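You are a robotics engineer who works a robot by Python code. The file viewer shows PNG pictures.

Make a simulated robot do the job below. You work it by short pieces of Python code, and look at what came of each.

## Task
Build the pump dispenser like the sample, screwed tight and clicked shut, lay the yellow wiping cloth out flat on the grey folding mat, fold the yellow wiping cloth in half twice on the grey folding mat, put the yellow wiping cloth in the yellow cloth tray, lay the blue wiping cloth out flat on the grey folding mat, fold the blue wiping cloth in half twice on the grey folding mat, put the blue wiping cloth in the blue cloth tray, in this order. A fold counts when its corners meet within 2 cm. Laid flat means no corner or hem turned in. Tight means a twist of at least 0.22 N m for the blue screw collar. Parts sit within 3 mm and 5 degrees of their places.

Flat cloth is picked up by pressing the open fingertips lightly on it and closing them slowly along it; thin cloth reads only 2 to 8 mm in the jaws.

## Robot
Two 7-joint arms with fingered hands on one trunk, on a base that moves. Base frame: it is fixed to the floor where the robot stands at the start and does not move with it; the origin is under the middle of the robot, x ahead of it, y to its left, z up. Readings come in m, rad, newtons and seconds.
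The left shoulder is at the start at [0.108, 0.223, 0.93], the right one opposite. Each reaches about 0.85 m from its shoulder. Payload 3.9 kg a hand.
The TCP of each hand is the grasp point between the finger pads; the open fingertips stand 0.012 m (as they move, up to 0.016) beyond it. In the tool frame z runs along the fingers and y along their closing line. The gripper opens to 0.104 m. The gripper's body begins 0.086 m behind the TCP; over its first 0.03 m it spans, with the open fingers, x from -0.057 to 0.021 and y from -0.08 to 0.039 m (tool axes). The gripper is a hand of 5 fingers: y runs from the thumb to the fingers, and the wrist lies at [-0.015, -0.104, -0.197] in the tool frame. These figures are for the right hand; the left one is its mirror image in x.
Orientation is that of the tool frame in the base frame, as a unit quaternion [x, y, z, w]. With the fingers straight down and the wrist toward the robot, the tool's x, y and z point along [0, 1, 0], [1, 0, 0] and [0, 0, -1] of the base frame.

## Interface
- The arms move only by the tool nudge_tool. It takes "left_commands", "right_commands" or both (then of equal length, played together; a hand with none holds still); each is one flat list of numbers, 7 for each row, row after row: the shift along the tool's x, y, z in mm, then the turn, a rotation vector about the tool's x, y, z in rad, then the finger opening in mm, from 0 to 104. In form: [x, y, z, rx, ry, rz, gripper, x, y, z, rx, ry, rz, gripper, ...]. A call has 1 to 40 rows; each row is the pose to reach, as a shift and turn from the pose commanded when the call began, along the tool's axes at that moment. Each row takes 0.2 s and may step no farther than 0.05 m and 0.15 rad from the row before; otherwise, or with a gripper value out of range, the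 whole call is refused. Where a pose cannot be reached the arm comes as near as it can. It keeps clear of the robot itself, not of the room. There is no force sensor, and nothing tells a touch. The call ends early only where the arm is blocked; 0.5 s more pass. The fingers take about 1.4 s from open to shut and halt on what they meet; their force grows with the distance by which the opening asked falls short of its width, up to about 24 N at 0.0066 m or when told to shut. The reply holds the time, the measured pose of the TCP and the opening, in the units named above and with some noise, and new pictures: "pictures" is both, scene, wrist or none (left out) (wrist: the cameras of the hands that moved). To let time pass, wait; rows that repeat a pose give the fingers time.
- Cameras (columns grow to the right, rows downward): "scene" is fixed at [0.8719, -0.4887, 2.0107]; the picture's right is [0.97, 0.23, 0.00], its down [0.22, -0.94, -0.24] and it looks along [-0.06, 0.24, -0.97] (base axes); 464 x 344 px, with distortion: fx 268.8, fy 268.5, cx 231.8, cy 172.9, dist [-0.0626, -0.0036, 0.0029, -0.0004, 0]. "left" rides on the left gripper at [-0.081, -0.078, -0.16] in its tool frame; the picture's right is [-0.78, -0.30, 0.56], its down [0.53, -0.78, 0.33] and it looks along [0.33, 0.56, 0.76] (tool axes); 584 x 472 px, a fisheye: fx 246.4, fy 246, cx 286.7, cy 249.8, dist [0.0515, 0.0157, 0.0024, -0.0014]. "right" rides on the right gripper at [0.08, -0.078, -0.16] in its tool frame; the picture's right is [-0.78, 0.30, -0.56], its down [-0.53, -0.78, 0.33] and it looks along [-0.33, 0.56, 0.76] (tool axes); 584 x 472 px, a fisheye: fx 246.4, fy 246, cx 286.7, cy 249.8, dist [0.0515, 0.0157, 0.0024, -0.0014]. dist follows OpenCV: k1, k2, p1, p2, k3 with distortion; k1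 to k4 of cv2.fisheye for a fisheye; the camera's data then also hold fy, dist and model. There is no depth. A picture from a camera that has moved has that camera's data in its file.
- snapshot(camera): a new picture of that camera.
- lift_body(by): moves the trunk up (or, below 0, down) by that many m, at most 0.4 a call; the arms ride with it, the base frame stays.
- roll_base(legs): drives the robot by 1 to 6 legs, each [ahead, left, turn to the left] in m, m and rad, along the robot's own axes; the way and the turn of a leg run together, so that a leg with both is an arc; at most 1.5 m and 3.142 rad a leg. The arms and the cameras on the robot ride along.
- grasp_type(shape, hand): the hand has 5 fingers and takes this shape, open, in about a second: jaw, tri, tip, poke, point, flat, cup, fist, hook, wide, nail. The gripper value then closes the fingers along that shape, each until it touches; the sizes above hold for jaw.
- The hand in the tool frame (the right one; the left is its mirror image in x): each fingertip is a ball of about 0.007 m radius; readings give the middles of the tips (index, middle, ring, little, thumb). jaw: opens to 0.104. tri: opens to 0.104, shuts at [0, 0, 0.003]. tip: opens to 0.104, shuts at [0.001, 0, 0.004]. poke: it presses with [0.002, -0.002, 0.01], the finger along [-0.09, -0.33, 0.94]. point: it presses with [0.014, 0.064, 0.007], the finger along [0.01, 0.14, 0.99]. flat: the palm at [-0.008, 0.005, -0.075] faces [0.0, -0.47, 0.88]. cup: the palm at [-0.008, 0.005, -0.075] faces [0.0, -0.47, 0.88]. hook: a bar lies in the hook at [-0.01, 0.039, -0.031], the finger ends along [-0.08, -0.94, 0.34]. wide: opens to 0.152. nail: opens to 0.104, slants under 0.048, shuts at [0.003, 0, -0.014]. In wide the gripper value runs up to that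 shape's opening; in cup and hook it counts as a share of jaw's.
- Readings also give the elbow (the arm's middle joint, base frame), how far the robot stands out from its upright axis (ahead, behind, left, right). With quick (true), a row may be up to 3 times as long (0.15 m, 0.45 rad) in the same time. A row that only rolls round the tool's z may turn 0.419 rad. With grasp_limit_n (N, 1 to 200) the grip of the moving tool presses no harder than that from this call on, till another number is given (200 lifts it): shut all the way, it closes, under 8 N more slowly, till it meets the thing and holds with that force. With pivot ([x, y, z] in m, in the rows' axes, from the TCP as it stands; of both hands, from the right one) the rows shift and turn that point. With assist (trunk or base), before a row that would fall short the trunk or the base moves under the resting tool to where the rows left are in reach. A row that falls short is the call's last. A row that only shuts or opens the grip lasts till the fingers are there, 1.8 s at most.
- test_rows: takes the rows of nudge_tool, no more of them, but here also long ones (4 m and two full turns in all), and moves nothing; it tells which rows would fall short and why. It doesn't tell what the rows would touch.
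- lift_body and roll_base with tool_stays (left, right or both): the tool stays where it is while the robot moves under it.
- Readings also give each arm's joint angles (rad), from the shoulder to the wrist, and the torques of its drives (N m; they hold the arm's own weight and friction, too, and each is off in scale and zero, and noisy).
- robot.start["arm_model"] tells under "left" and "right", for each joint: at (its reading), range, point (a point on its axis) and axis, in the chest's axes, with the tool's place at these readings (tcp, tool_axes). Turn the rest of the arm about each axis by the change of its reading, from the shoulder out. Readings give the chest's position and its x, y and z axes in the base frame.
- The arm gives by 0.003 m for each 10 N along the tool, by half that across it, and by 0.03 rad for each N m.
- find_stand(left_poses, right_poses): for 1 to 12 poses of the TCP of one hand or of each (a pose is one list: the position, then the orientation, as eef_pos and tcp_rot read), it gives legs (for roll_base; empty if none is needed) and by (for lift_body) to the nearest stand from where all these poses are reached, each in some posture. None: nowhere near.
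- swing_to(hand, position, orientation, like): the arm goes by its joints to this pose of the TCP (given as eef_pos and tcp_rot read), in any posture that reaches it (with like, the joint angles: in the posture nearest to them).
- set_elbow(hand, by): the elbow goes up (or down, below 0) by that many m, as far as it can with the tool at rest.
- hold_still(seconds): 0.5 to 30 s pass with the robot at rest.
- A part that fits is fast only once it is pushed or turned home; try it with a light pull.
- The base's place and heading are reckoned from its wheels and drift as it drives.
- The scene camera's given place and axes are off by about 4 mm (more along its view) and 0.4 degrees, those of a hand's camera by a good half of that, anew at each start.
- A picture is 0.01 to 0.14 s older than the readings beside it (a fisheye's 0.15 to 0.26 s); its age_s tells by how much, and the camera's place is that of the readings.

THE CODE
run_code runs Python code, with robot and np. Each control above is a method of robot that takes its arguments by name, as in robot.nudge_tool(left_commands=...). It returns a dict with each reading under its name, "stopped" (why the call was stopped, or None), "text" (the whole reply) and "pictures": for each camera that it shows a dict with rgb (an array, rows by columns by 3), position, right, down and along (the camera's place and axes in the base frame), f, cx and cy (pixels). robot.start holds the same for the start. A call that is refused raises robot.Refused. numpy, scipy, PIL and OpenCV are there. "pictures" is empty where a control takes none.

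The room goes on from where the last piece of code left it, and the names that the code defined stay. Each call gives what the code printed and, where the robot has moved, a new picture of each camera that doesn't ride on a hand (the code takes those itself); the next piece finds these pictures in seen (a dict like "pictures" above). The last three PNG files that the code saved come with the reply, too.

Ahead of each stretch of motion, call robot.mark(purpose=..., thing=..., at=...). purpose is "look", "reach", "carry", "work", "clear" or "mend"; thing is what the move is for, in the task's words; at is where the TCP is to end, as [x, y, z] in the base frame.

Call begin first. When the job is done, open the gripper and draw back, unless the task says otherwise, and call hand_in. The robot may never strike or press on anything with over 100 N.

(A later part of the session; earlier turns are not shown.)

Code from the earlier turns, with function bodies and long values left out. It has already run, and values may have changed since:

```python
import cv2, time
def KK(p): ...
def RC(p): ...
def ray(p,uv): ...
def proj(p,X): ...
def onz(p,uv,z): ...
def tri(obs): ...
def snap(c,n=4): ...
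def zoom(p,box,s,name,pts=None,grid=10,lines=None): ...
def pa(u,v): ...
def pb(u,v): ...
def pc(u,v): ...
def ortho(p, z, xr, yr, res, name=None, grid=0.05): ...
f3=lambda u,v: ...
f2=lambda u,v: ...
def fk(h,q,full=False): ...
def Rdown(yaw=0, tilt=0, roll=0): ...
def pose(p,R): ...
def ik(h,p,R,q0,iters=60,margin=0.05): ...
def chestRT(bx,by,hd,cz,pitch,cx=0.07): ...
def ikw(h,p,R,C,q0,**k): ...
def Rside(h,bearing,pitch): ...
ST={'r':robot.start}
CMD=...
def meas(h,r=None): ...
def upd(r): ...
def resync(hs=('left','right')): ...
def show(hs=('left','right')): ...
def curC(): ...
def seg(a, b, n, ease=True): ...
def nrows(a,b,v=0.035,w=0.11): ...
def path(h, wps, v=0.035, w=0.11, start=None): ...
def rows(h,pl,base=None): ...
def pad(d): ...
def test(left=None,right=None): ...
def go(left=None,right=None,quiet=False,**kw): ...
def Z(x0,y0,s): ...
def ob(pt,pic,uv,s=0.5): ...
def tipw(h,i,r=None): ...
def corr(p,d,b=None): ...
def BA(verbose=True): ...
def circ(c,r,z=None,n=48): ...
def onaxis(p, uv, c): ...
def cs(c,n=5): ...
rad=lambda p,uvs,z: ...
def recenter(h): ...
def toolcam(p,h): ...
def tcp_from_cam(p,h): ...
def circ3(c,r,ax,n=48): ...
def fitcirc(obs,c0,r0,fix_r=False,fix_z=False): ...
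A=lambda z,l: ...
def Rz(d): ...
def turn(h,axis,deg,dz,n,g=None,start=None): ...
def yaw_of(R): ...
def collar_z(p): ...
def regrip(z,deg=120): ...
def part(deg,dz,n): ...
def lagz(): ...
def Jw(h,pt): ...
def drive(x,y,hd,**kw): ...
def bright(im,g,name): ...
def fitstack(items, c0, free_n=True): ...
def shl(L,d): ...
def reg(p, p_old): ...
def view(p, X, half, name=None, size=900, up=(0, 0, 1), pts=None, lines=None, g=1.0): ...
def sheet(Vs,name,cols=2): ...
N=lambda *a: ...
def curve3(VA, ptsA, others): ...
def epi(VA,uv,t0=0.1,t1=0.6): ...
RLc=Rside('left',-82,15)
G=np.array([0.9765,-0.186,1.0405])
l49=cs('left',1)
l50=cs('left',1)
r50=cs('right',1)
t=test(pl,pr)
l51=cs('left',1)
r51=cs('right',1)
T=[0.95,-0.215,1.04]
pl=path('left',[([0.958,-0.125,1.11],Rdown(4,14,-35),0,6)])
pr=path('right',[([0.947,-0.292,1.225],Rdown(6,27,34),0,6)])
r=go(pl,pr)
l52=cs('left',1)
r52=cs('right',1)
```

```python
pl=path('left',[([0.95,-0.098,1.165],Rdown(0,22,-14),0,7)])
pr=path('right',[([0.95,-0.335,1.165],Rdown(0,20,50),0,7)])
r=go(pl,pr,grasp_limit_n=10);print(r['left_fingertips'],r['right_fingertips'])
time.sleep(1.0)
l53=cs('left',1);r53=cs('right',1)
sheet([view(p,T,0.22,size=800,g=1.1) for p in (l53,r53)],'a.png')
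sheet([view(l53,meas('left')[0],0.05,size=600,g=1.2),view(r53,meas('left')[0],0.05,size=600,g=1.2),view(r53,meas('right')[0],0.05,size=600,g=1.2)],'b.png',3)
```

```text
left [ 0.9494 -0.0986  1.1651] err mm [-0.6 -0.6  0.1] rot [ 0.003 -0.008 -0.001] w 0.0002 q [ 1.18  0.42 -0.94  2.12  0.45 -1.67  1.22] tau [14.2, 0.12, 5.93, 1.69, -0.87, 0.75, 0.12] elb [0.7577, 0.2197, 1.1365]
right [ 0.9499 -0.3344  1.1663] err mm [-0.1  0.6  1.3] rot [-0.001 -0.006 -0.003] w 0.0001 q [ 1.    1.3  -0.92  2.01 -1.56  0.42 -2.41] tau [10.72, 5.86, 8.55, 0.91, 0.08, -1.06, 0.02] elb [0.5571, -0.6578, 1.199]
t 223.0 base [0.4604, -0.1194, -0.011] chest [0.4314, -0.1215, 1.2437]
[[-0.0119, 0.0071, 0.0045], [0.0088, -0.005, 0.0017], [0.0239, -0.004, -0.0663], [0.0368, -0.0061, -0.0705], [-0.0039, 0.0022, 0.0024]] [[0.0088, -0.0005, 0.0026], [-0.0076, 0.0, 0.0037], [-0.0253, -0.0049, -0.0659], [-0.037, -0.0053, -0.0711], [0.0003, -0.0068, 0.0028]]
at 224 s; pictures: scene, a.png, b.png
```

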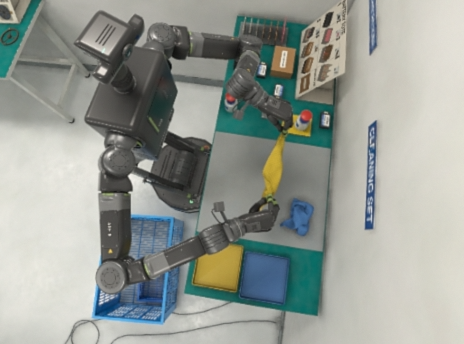

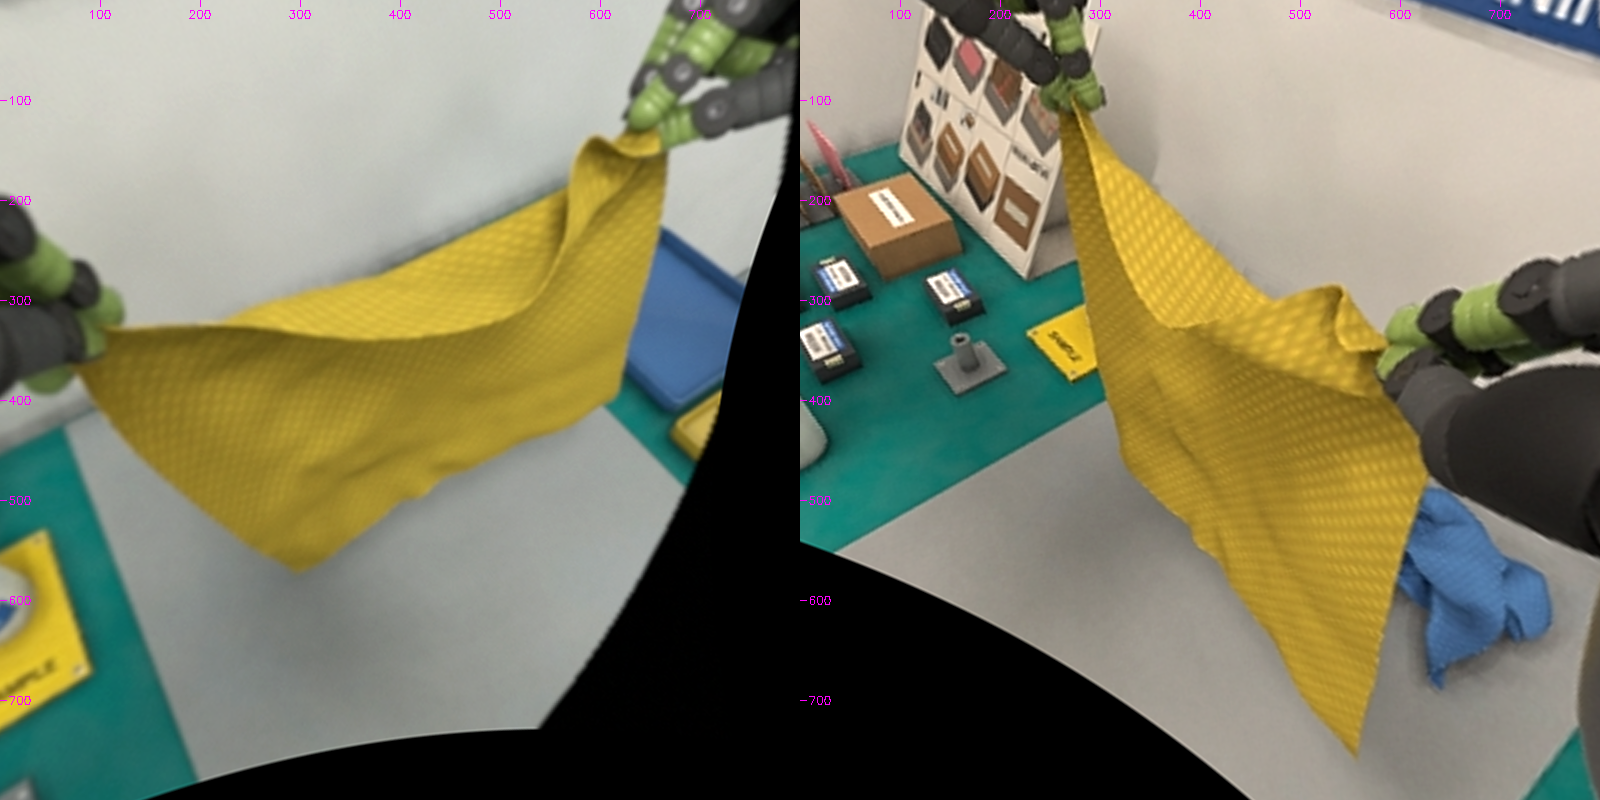

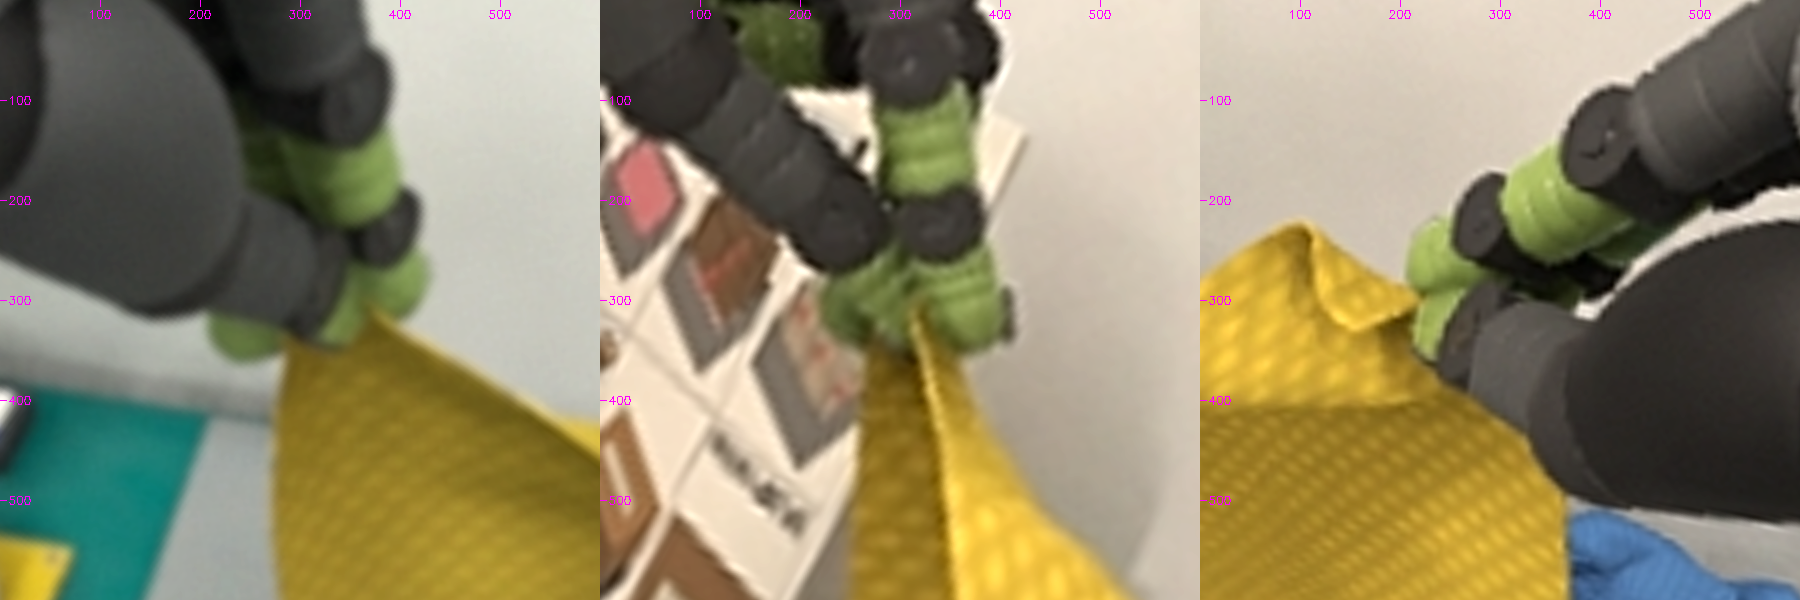

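```python
Va=view(l53,T,0.22,size=800);Vb=view(r53,T,0.22,size=800)
Cc,e=tri([(Va,N(300,573)),(Vb,N(322,457))]);print('C',Cc,e)
Bc,e=tri([(Va,N(618,400)),(Vb,N(557,757))]);print('B',Bc,e)
Ac,e=tri([(Va,N(655,155)),(Vb,N(548,350))]);print('A',Ac,e)
print(np.linalg.norm(Cc-Bc),np.linalg.norm(Cc-meas('left')[0]),np.linalg.norm(Bc-meas('right')[0]))
top=curve3(Va,[(105,327),(200,323),(300,332),(400,340),(480,325),(540,290),(565,230),(578,160),(595,135)],[(Vb,[(275,100),(300,180),(325,260),(350,310),(375,328),(420,325),(470,300),(520,287),(540,285)])]);print(top)
print(np.linalg.norm(np.diff(top[:,:3],axis=0),axis=1).sum())
```

```text
C [ 0.9366 -0.1243  0.8971] [array([-1. , -2.1]), array([-1.6,  1.3])]
B [ 0.9226 -0.386   0.9469] [array([-1.8, -2.9]), array([-3.8,  3.5])]
A [ 0.9315 -0.3175  1.1665] [array([-0.5, -1.7]), array([-1.5,  1.7])]
0.26674038736514855 0.2695178241642128 0.22700830815052495
[[ 1.2365 -0.0565  0.8919  0.0001]
 [ 1.0972 -0.1366  0.9971  0.0001]
 [ 1.0089 -0.1836  1.0544  0.0002]
 [ 0.95   -0.215   1.0935  0.0001]
 [ 0.9139 -0.2297  1.1339  0.0002]
 [ 0.9032 -0.2442  1.1555  0.0001]
 [ 0.9252 -0.2734  1.1526  0.0002]
 [ 0.8948 -0.2335  1.2143  0.0002]
 [ 0.9456 -0.2975  1.1724  0.0002]]
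0.6770105166878194
at 224 s; pictures: none, as the robot has not moved
```

```python
robot.mark(purpose='reach',thing='corner of the yellow wiping cloth',at=[0.95,-0.2,1.02])
pl=path('left',[([0.955,-0.14,1.27],Rdown(0,35,-14),0,9)])
pr=path('right',[([0.955,-0.255,1.07],Rside('right',85,18),0,9)])
t=test(pl,pr)
r=go(pl,pr,quiet=True)
if not r['stopped']:
    r=go(right=path('right',[(None,None,40,1),([0.95,-0.30,1.06],None,42,4)]))
    upd(robot.hold_still(seconds=1.0))
l54=cs('left',1);r54=cs('right',1)
T=[0.955,-0.16,1.08]
Va=view(l54,T,0.2,'a.png',g=1.1);Vb=view(r54,T,0.2,'b.png',g=1.1)
```

```text
every row is in reach
left fingertips at the last pose, as now bent (base frame): [[0.961, -0.154, 1.272], [0.952, -0.132, 1.264], [0.917, -0.101, 1.314], [0.915, -0.088, 1.315], [0.957, -0.144, 1.268]]
right fingertips at the last pose, as now bent (base frame): [[0.955, -0.249, 1.078], [0.954, -0.253, 1.062], [0.943, -0.324, 1.067], [0.943, -0.333, 1.058], [0.948, -0.251, 1.071]]
right [ 0.9499 -0.2985  1.0602] err mm [-0.1  1.5  0.2] rot [-0.005 -0.006  0.   ] w 0.0411 q [ 0.64  1.14 -0.85  1.87 -1.17  0.29 -2.58] tau [10.61, 8.38, 7.92, 2.77, 0.2, -0.77, 0.04] elb [0.567, -0.6344, 1.1268]
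t 229.4 base [0.4604, -0.1194, -0.011] chest [0.4308, -0.1212, 1.2424]
at 231 s; pictures: scene, a.png, b.png
```

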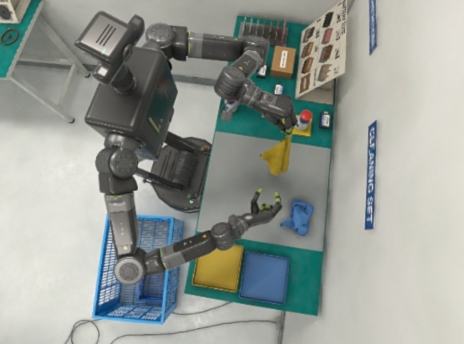

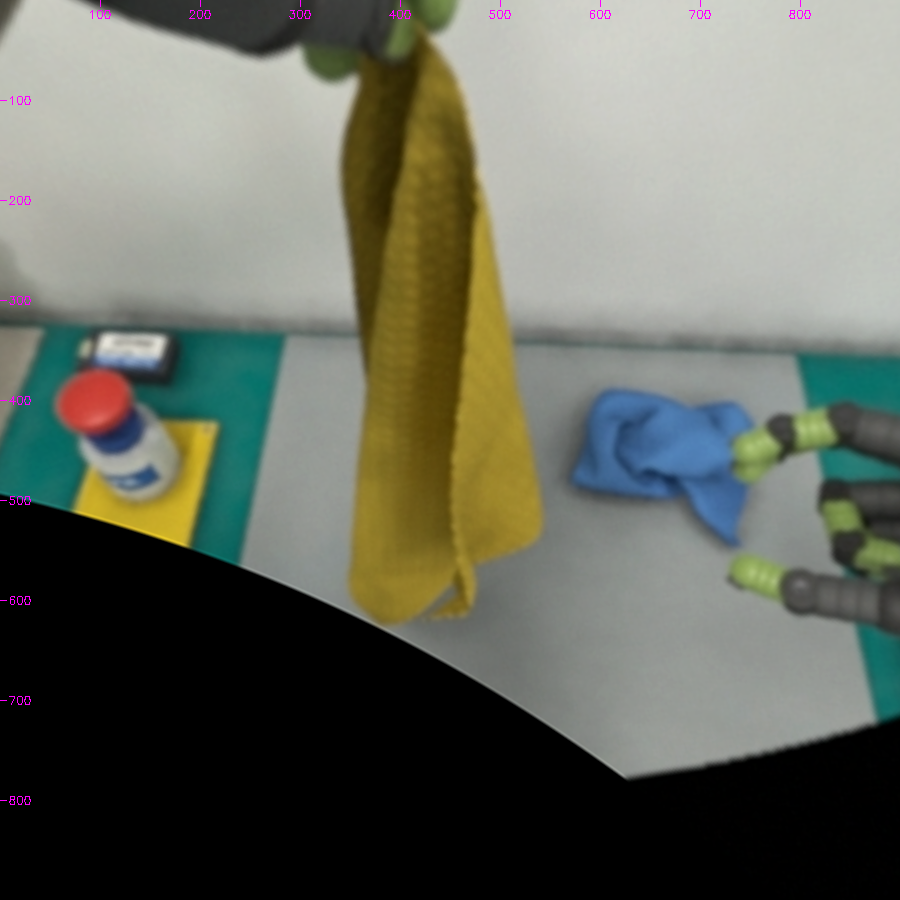

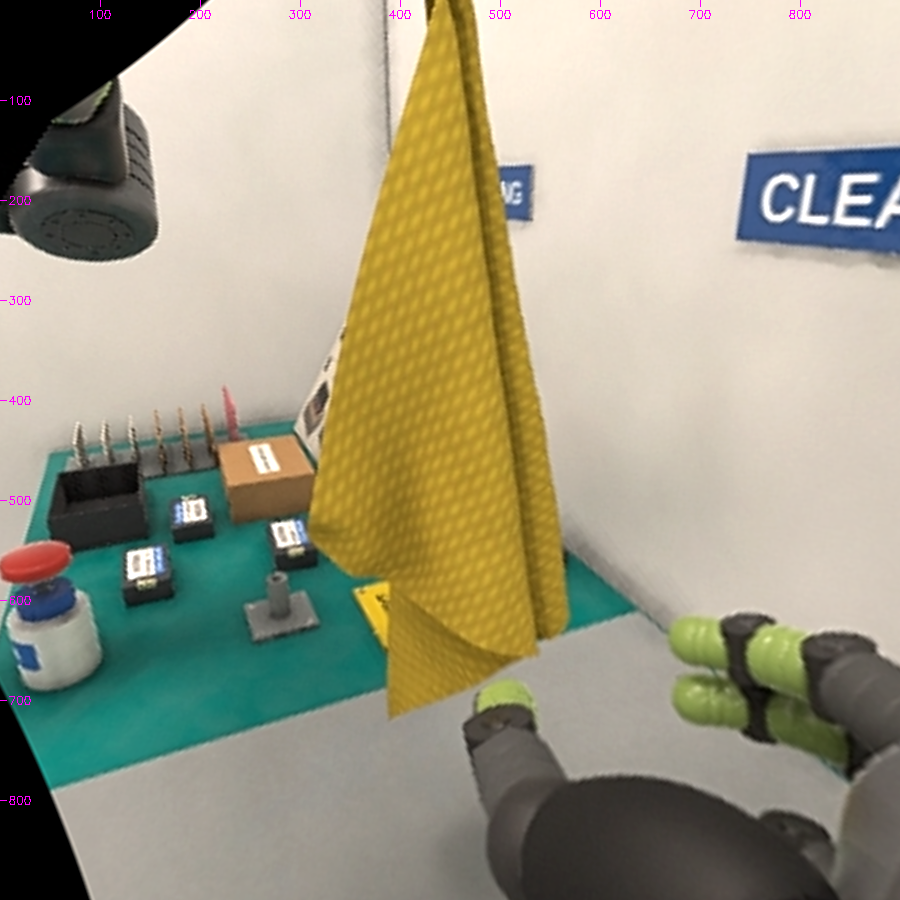

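```python
A0,e=tri([(Va,N(440,617)),(Vb,N(308,535))]);print(A0,e)
l54=cs('left',2);r54=cs('right',2);s54=cs('scene',2)
Va=view(l54,A0,0.06,size=700,g=1.2,pts=[A0]);Vb=view(r54,A0,0.06,size=700,g=1.1,pts=[A0]);sheet([Va,Vb],'a.png')
view(s54,A0,0.12,'b.png',size=600,up=(1,0,0),pts=[A0])
```

```text
[ 0.8888 -0.1638  1.0514] [array([ 0.1, -1.8]), array([-1.7,  0.8])]
at 234 s; pictures: a.png, b.png
```

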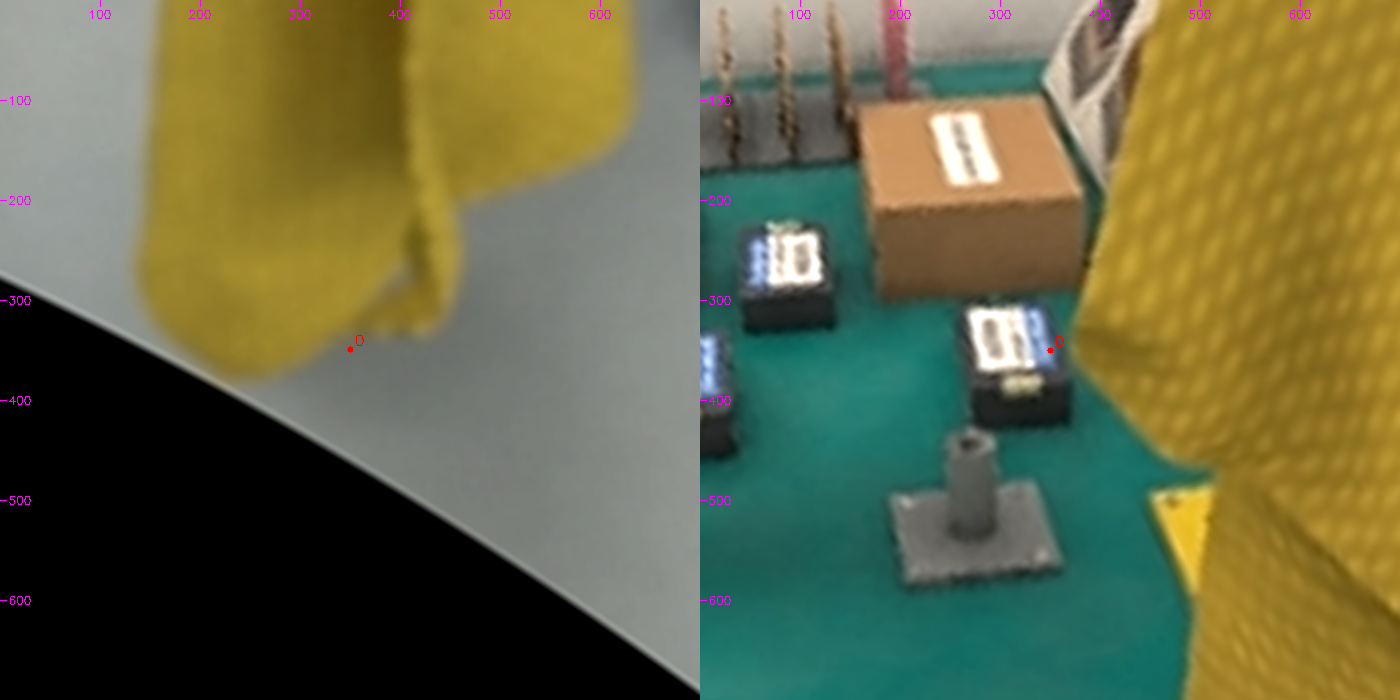

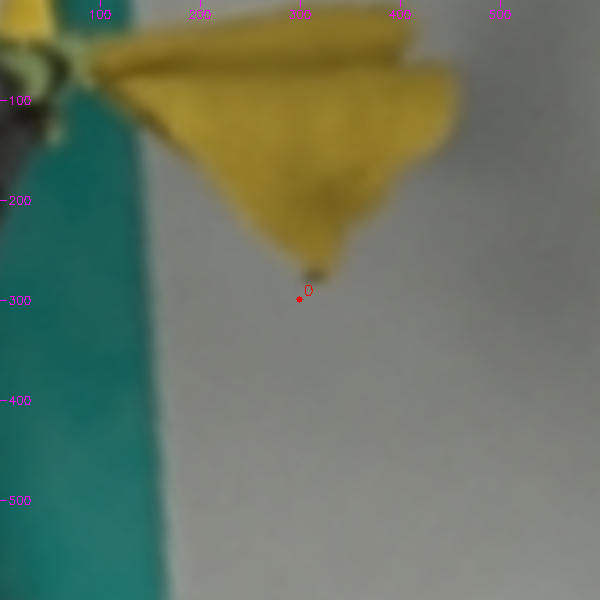

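```python
upd(robot.hold_still(seconds=3.0))
l55=cs('left',2);r55=cs('right',2);s55=cs('scene',2)
Va=view(l55,A0,0.06,size=700,g=1.2,pts=[A0]);Vb=view(r55,A0,0.06,size=700,g=1.1,pts=[A0]);sheet([Va,Vb],'a.png')
Va2=view(l55,T,0.2,size=800,g=1.1);Vb2=view(r55,T,0.2,size=800,g=1.1);sheet([Va2,Vb2],'b.png')
print(l55['position'],r55['position'])
```

```text
[ 0.7906 -0.18    1.3685] [ 0.859  -0.4187  1.1884]
at 240 s; pictures: scene, a.png, b.png
```

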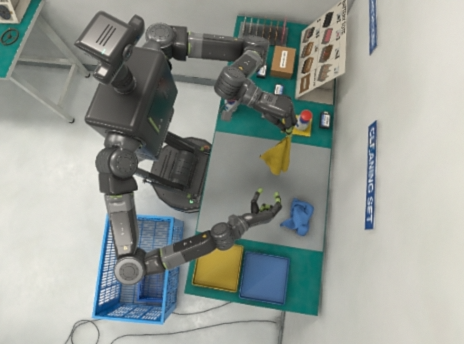

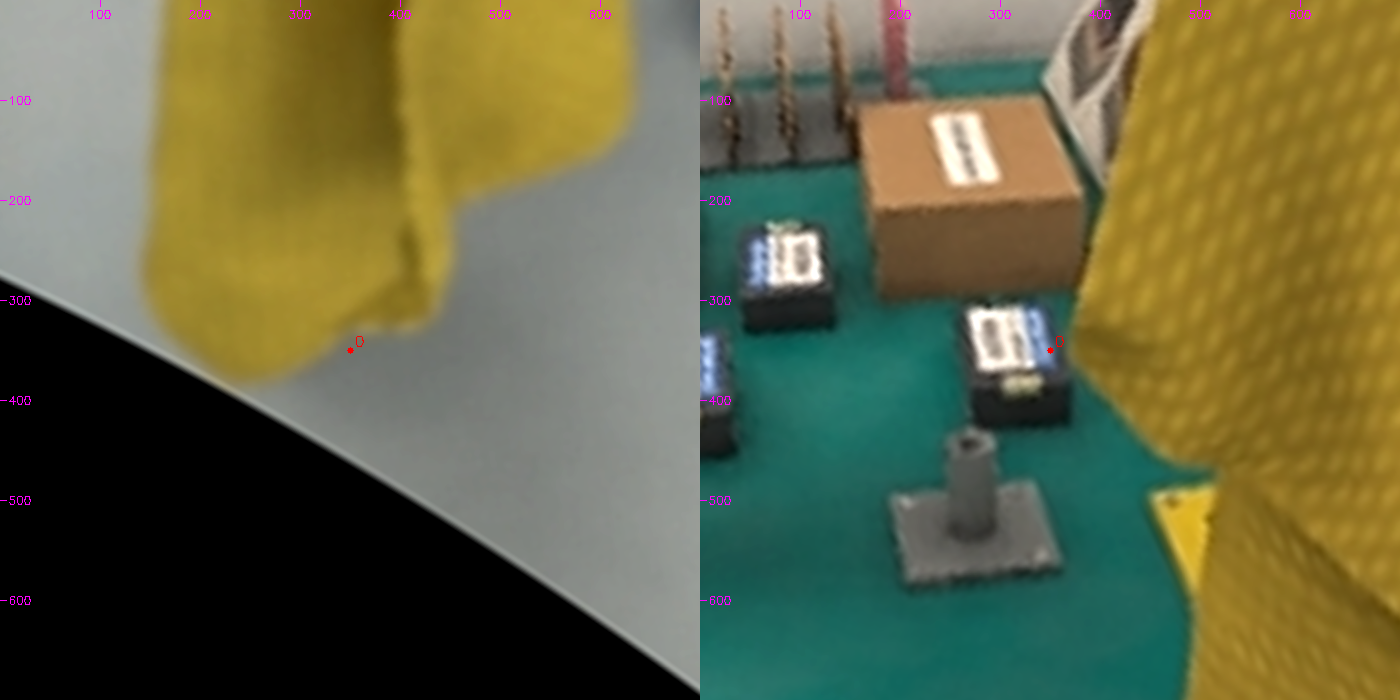

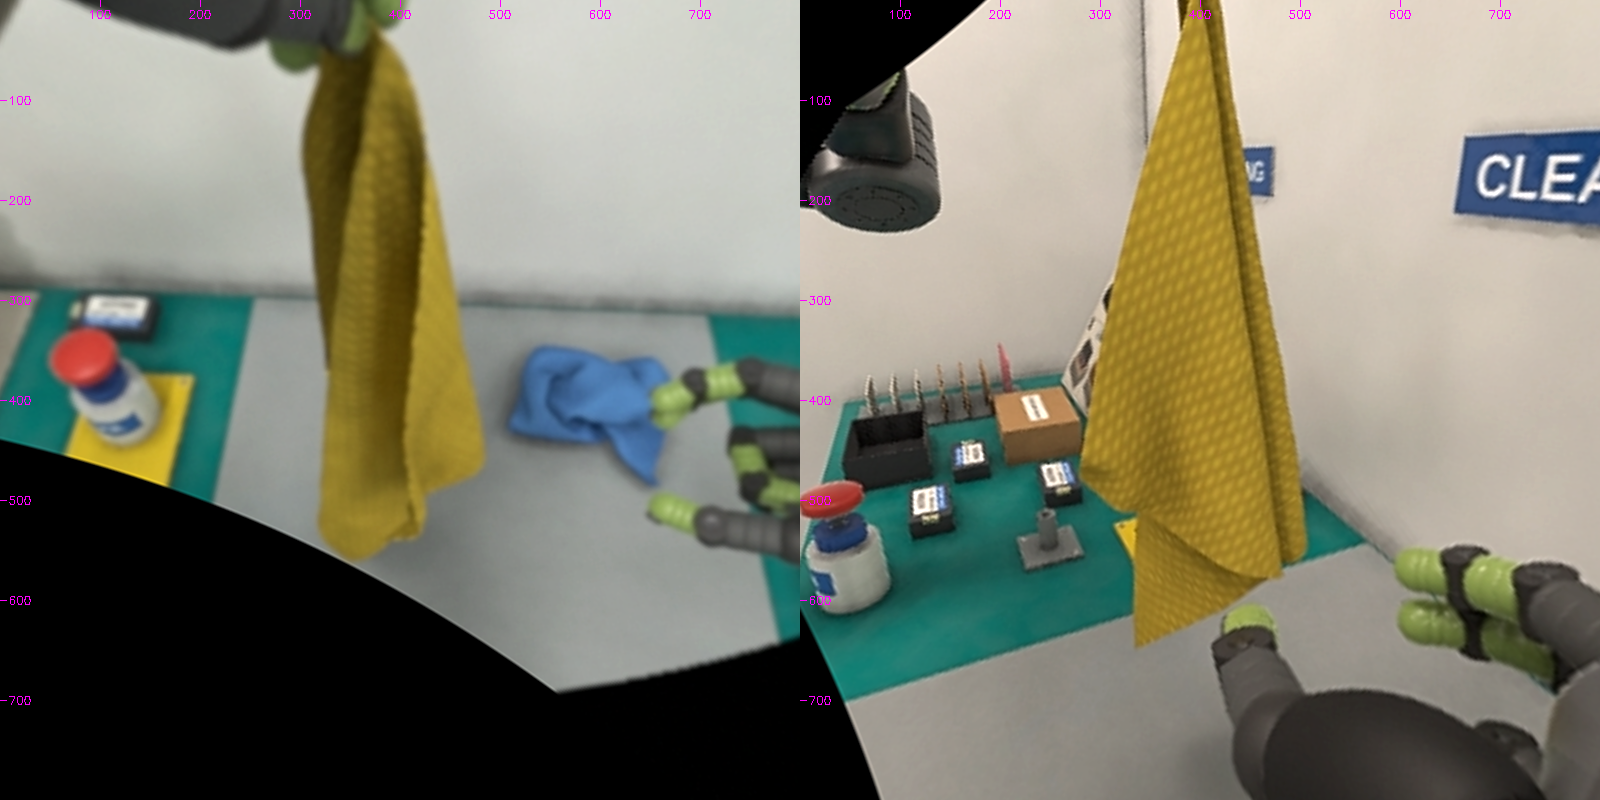

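```python
show()
print(CMD)
s=cs('scene',3); l=cs('left',1); r=cs('right',1)
from PIL import Image
Image.fromarray(l['rgb']).resize((1168,944),Image.LANCZOS).save('l.png')
Image.fromarray(r['rgb']).resize((1168,944),Image.LANCZOS).save('r.png')
Image.fromarray(s['rgb']).resize((1392,1032),Image.LANCZOS).save('s.png')
```

```text
left [ 0.9538 -0.1417  1.2711] err mm [-1.2 -1.7  1.1] rot [-0.003  0.     0.002] w 0.0002 q [ 1.38  0.27 -0.95  2.06  0.35 -1.73  1.21] tau [14.56, 0.14, 5.72, 0.93, -0.98, 0.78, 0.09] elb [0.7898, 0.1723, 1.1957]
right [ 0.95   -0.2983  1.0603] err mm [0.  1.7 0.3] rot [-0.003 -0.005 -0.   ] w 0.0411 q [ 0.64  1.14 -0.85  1.87 -1.17  0.29 -2.58] tau [10.6, 8.01, 7.96, 2.82, 0.22, -0.79, 0.02] elb [0.567, -0.6344, 1.1268]
t 239.2 base [0.4604, -0.1194, -0.011] chest [0.4309, -0.1211, 1.2424]
{'left': [array([ 0.955, -0.14 ,  1.27 ]), array([[ 0.1388,  0.8192,  0.5565],
       [ 0.9703,  0.    , -0.2419],
       [-0.1982,  0.5736, -0.7948]]), 0.0], 'right': [array([ 0.95, -0.3 ,  1.06]), array([[ 0.0269,  0.9962,  0.0829],
       [ 0.3078, -0.0872,  0.9474],
       [ 0.9511, -0.    , -0.309 ]]), 42.0]}
at 240 s; pictures: l.png, r.png, s.png
```

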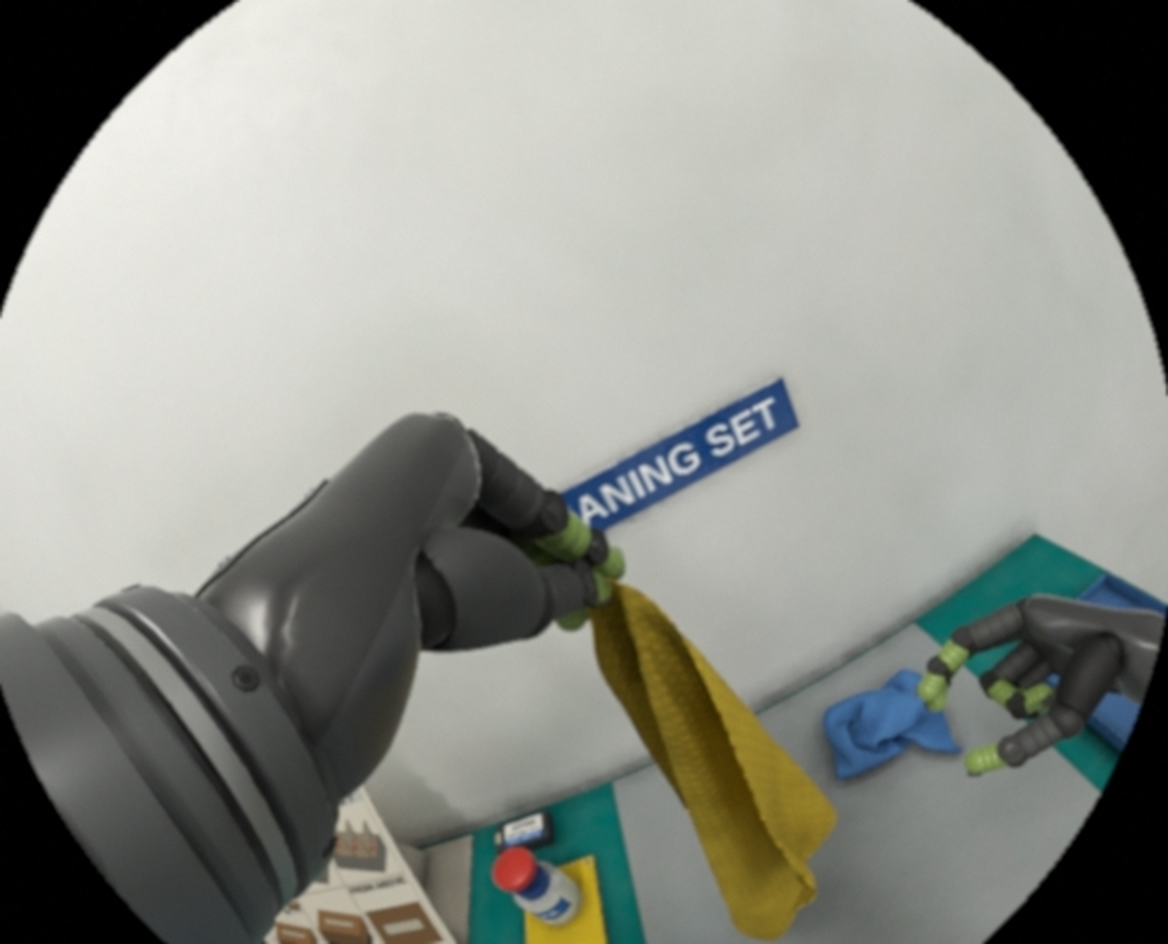

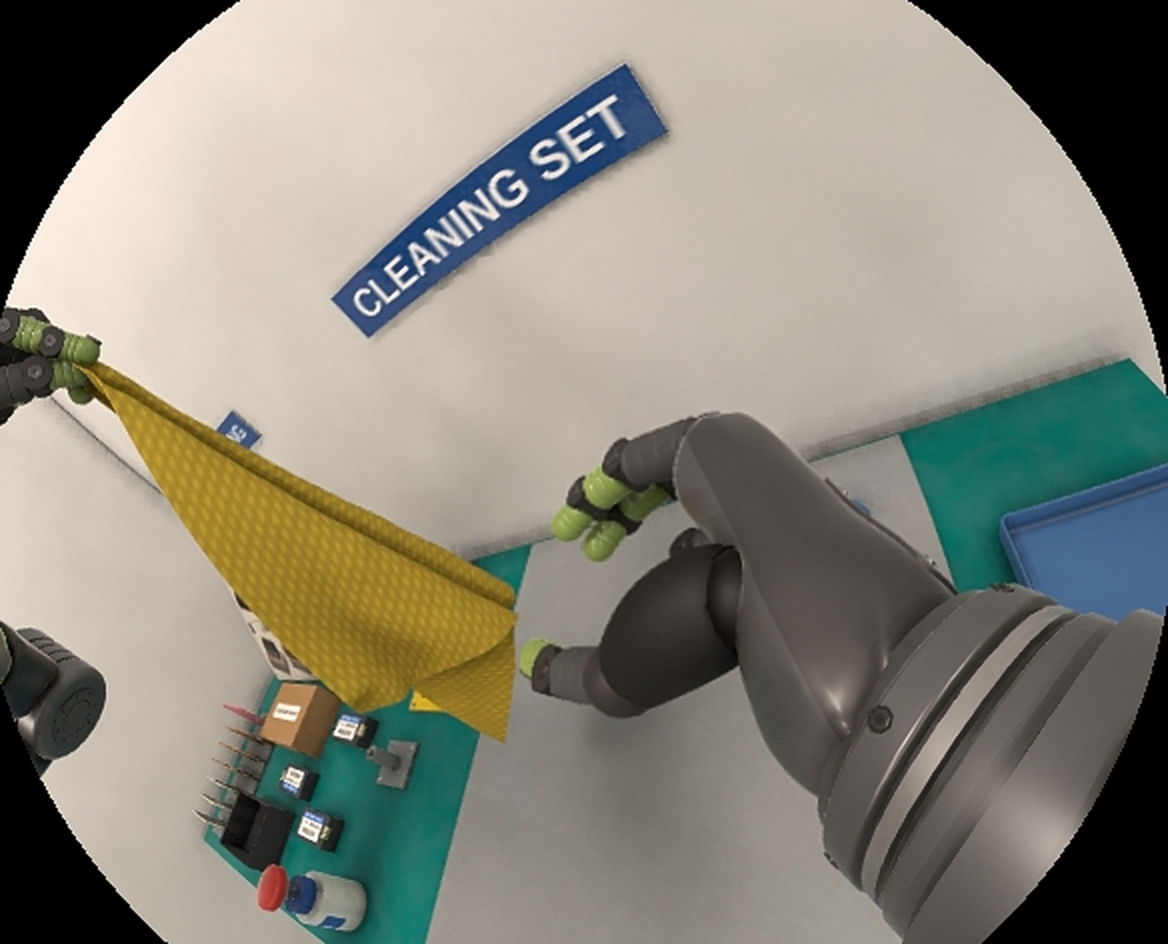

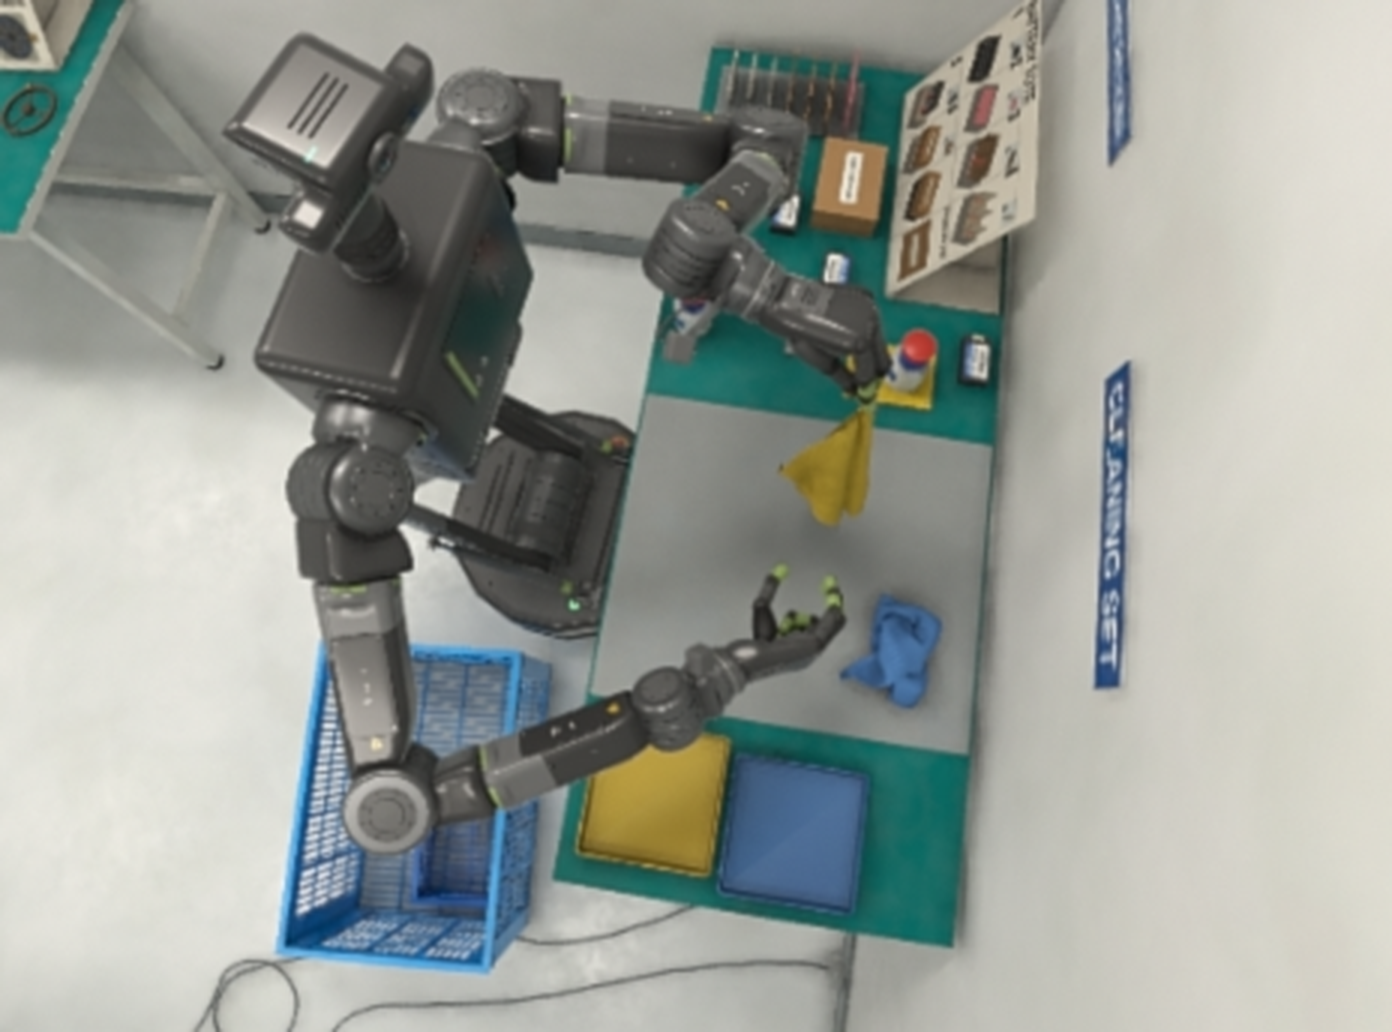

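```python
l=cs('left',5); r=cs('right',5); s=cs('scene',5)
Va=view(l,np.array([0.925,-0.16,1.06]),0.12,'va.png')
Vb=view(r,np.array([0.925,-0.16,1.06]),0.12,'vb.png')
Vs=view(s,np.array([0.925,-0.16,1.06]),0.15,'vs.png',up=(1,0,0))
print(Va.keys())
```

```text
dict_keys(['position', 'right', 'down', 'along', 'f', 'fy', 'cx', 'cy', 'dist', 'model', 'rgb'])
at 240 s; pictures: va.png, vb.png, vs.png
```

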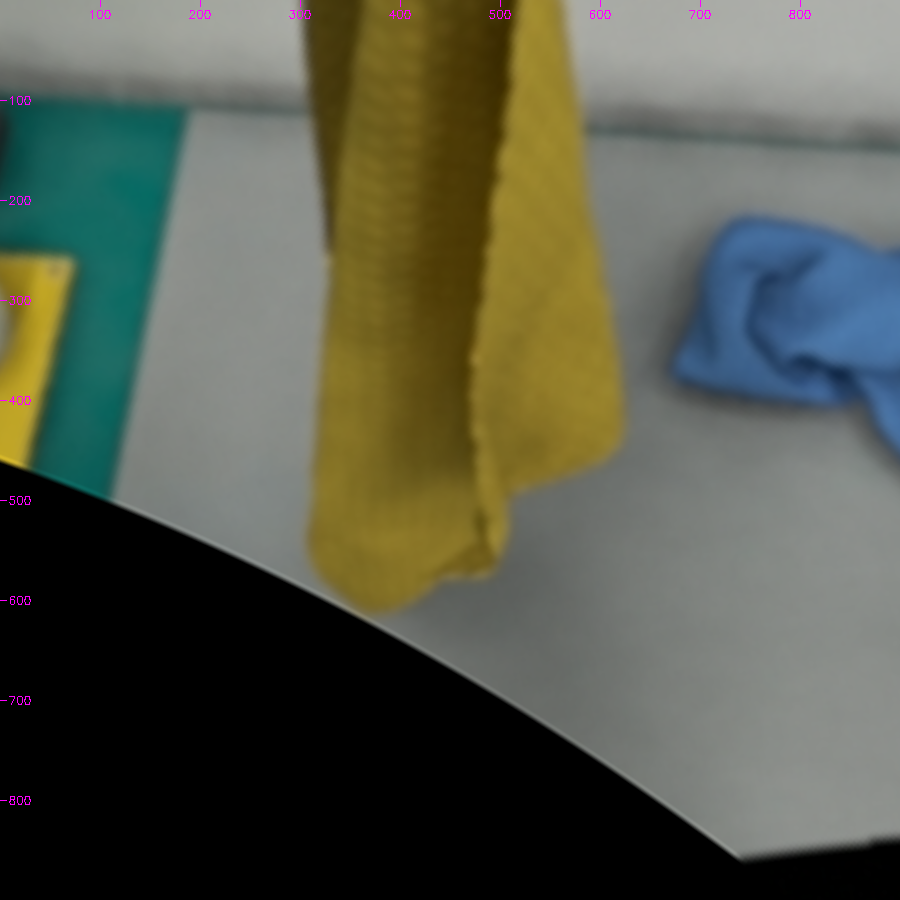

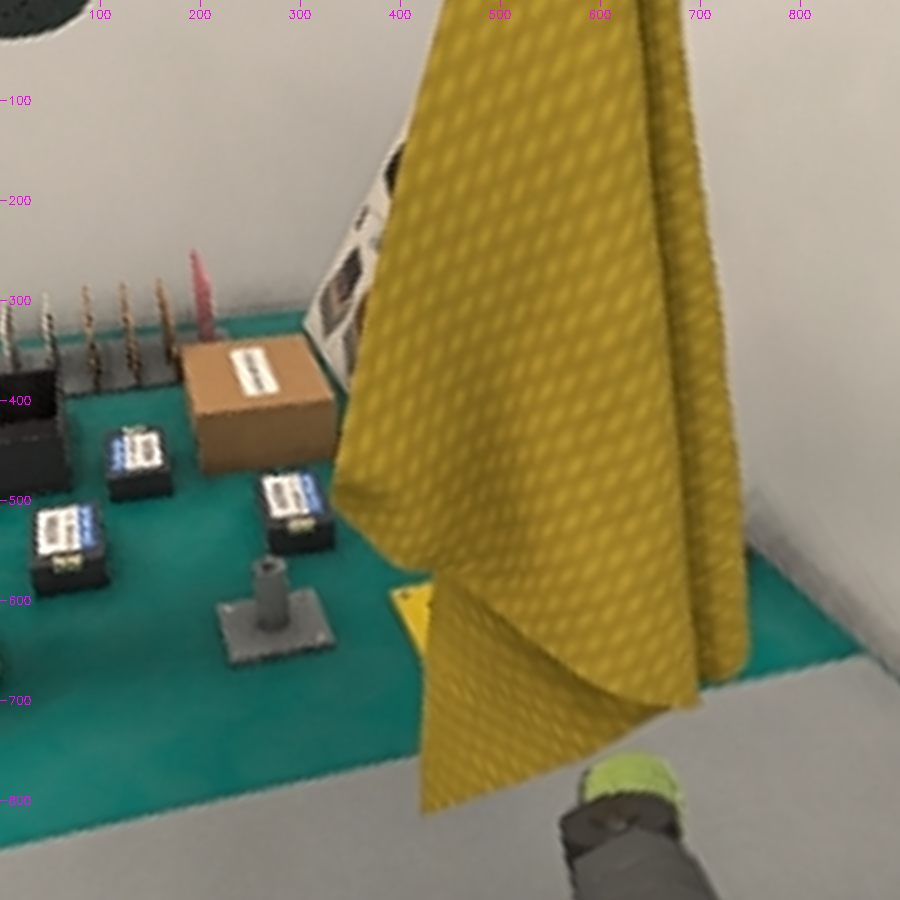

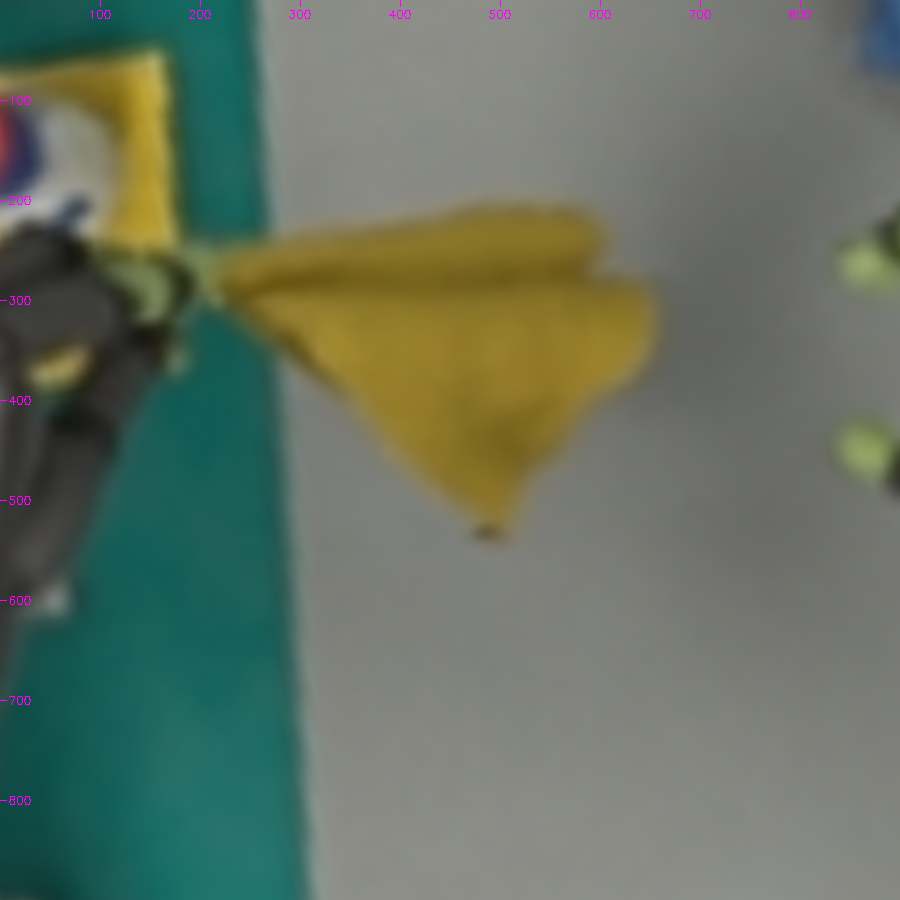

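```python
am=robot.start['arm_model']
print([ (j['range']) for j in am['left']['joints']] if 'joints' in am['left'] else am['left'])
print([ (j['range']) for j in am['right']['joints']] if 'joints' in am['right'] else '')
r0=ST['r']; print([k for k in r0.keys()])
res=ikw('left',CMD['left'][0],CMD['left'][1],curC(),np.array([1.38,0.27,-0.95,2.06,0.35,-1.73,1.21]))
print(res)
```

```text
{'at': [2.70683, 0.65345, -1.21108, 1.56416, 1.68773, -2.01202, 0.95766], 'range': [[-1.15192, 2.96706], [-0.40143, 2.56563], [-2.56563, 2.56563], [0.03491, 2.51327], [-2.86234, 2.86234], [-2.00713, 2.00713], [-3.00197, 3.00197]], 'point': [[0.0376, 0.154, 0.0], [0.0376, 0.2235, -0.0001], [0.0703, 0.2833, 0.0708], [0.145, 0.4079, 0.2493], [0.144, 0.3487, 0.3284], [0.1277, 0.1967, 0.466], [0.1741, 0.1967, 0.4364]], 'axis': [[-0.0002, -1.0, 0.0005], [-0.908, 0.0004, 0.419], [-0.3328, -0.6082, -0.7207], [0.9395, -0.2798, -0.1977], [0.0792, 0.7388, -0.6693], [-0.4407, -0.5763, -0.6883], [-0.8424, 0.0005, 0.5389]], 'slides': [False, False, False, False, False, False, False], 'tcp': [0.2944, 0.1816, 0.3176], 'tool_axes': [[-0.0002, 1.0, -0.0011], [0.9373, 0.0005, 0.3484], [0.3484, -0.001, -0.9373]]}

['stopped', 'text', 'clock', 'left_eef_pos', 'left_tcp_rot', 'left_width', 'left_shape', 'left_fingertips', 'left_joint angles', 'left_joint torques', 'left_elbow', 'right_eef_pos', 'right_tcp_rot', 'right_width', 'right_shape', 'right_fingertips', 'right_joint angles', 'right_joint torques', 'right_elbow', 'trunk travel left (down, up)', 'robot x, y, heading', 'stands out', 'chest position', 'chest axes', 'pictures']
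(array([ 1.384 ,  0.2705, -0.9443,  2.0441,  0.3552, -1.7155,  1.2025]), np.float64(5.077188653164717e-05), array([0.7872, 0.1716, 1.1934]))
at 240 s; pictures: none, as the robot has not moved
```

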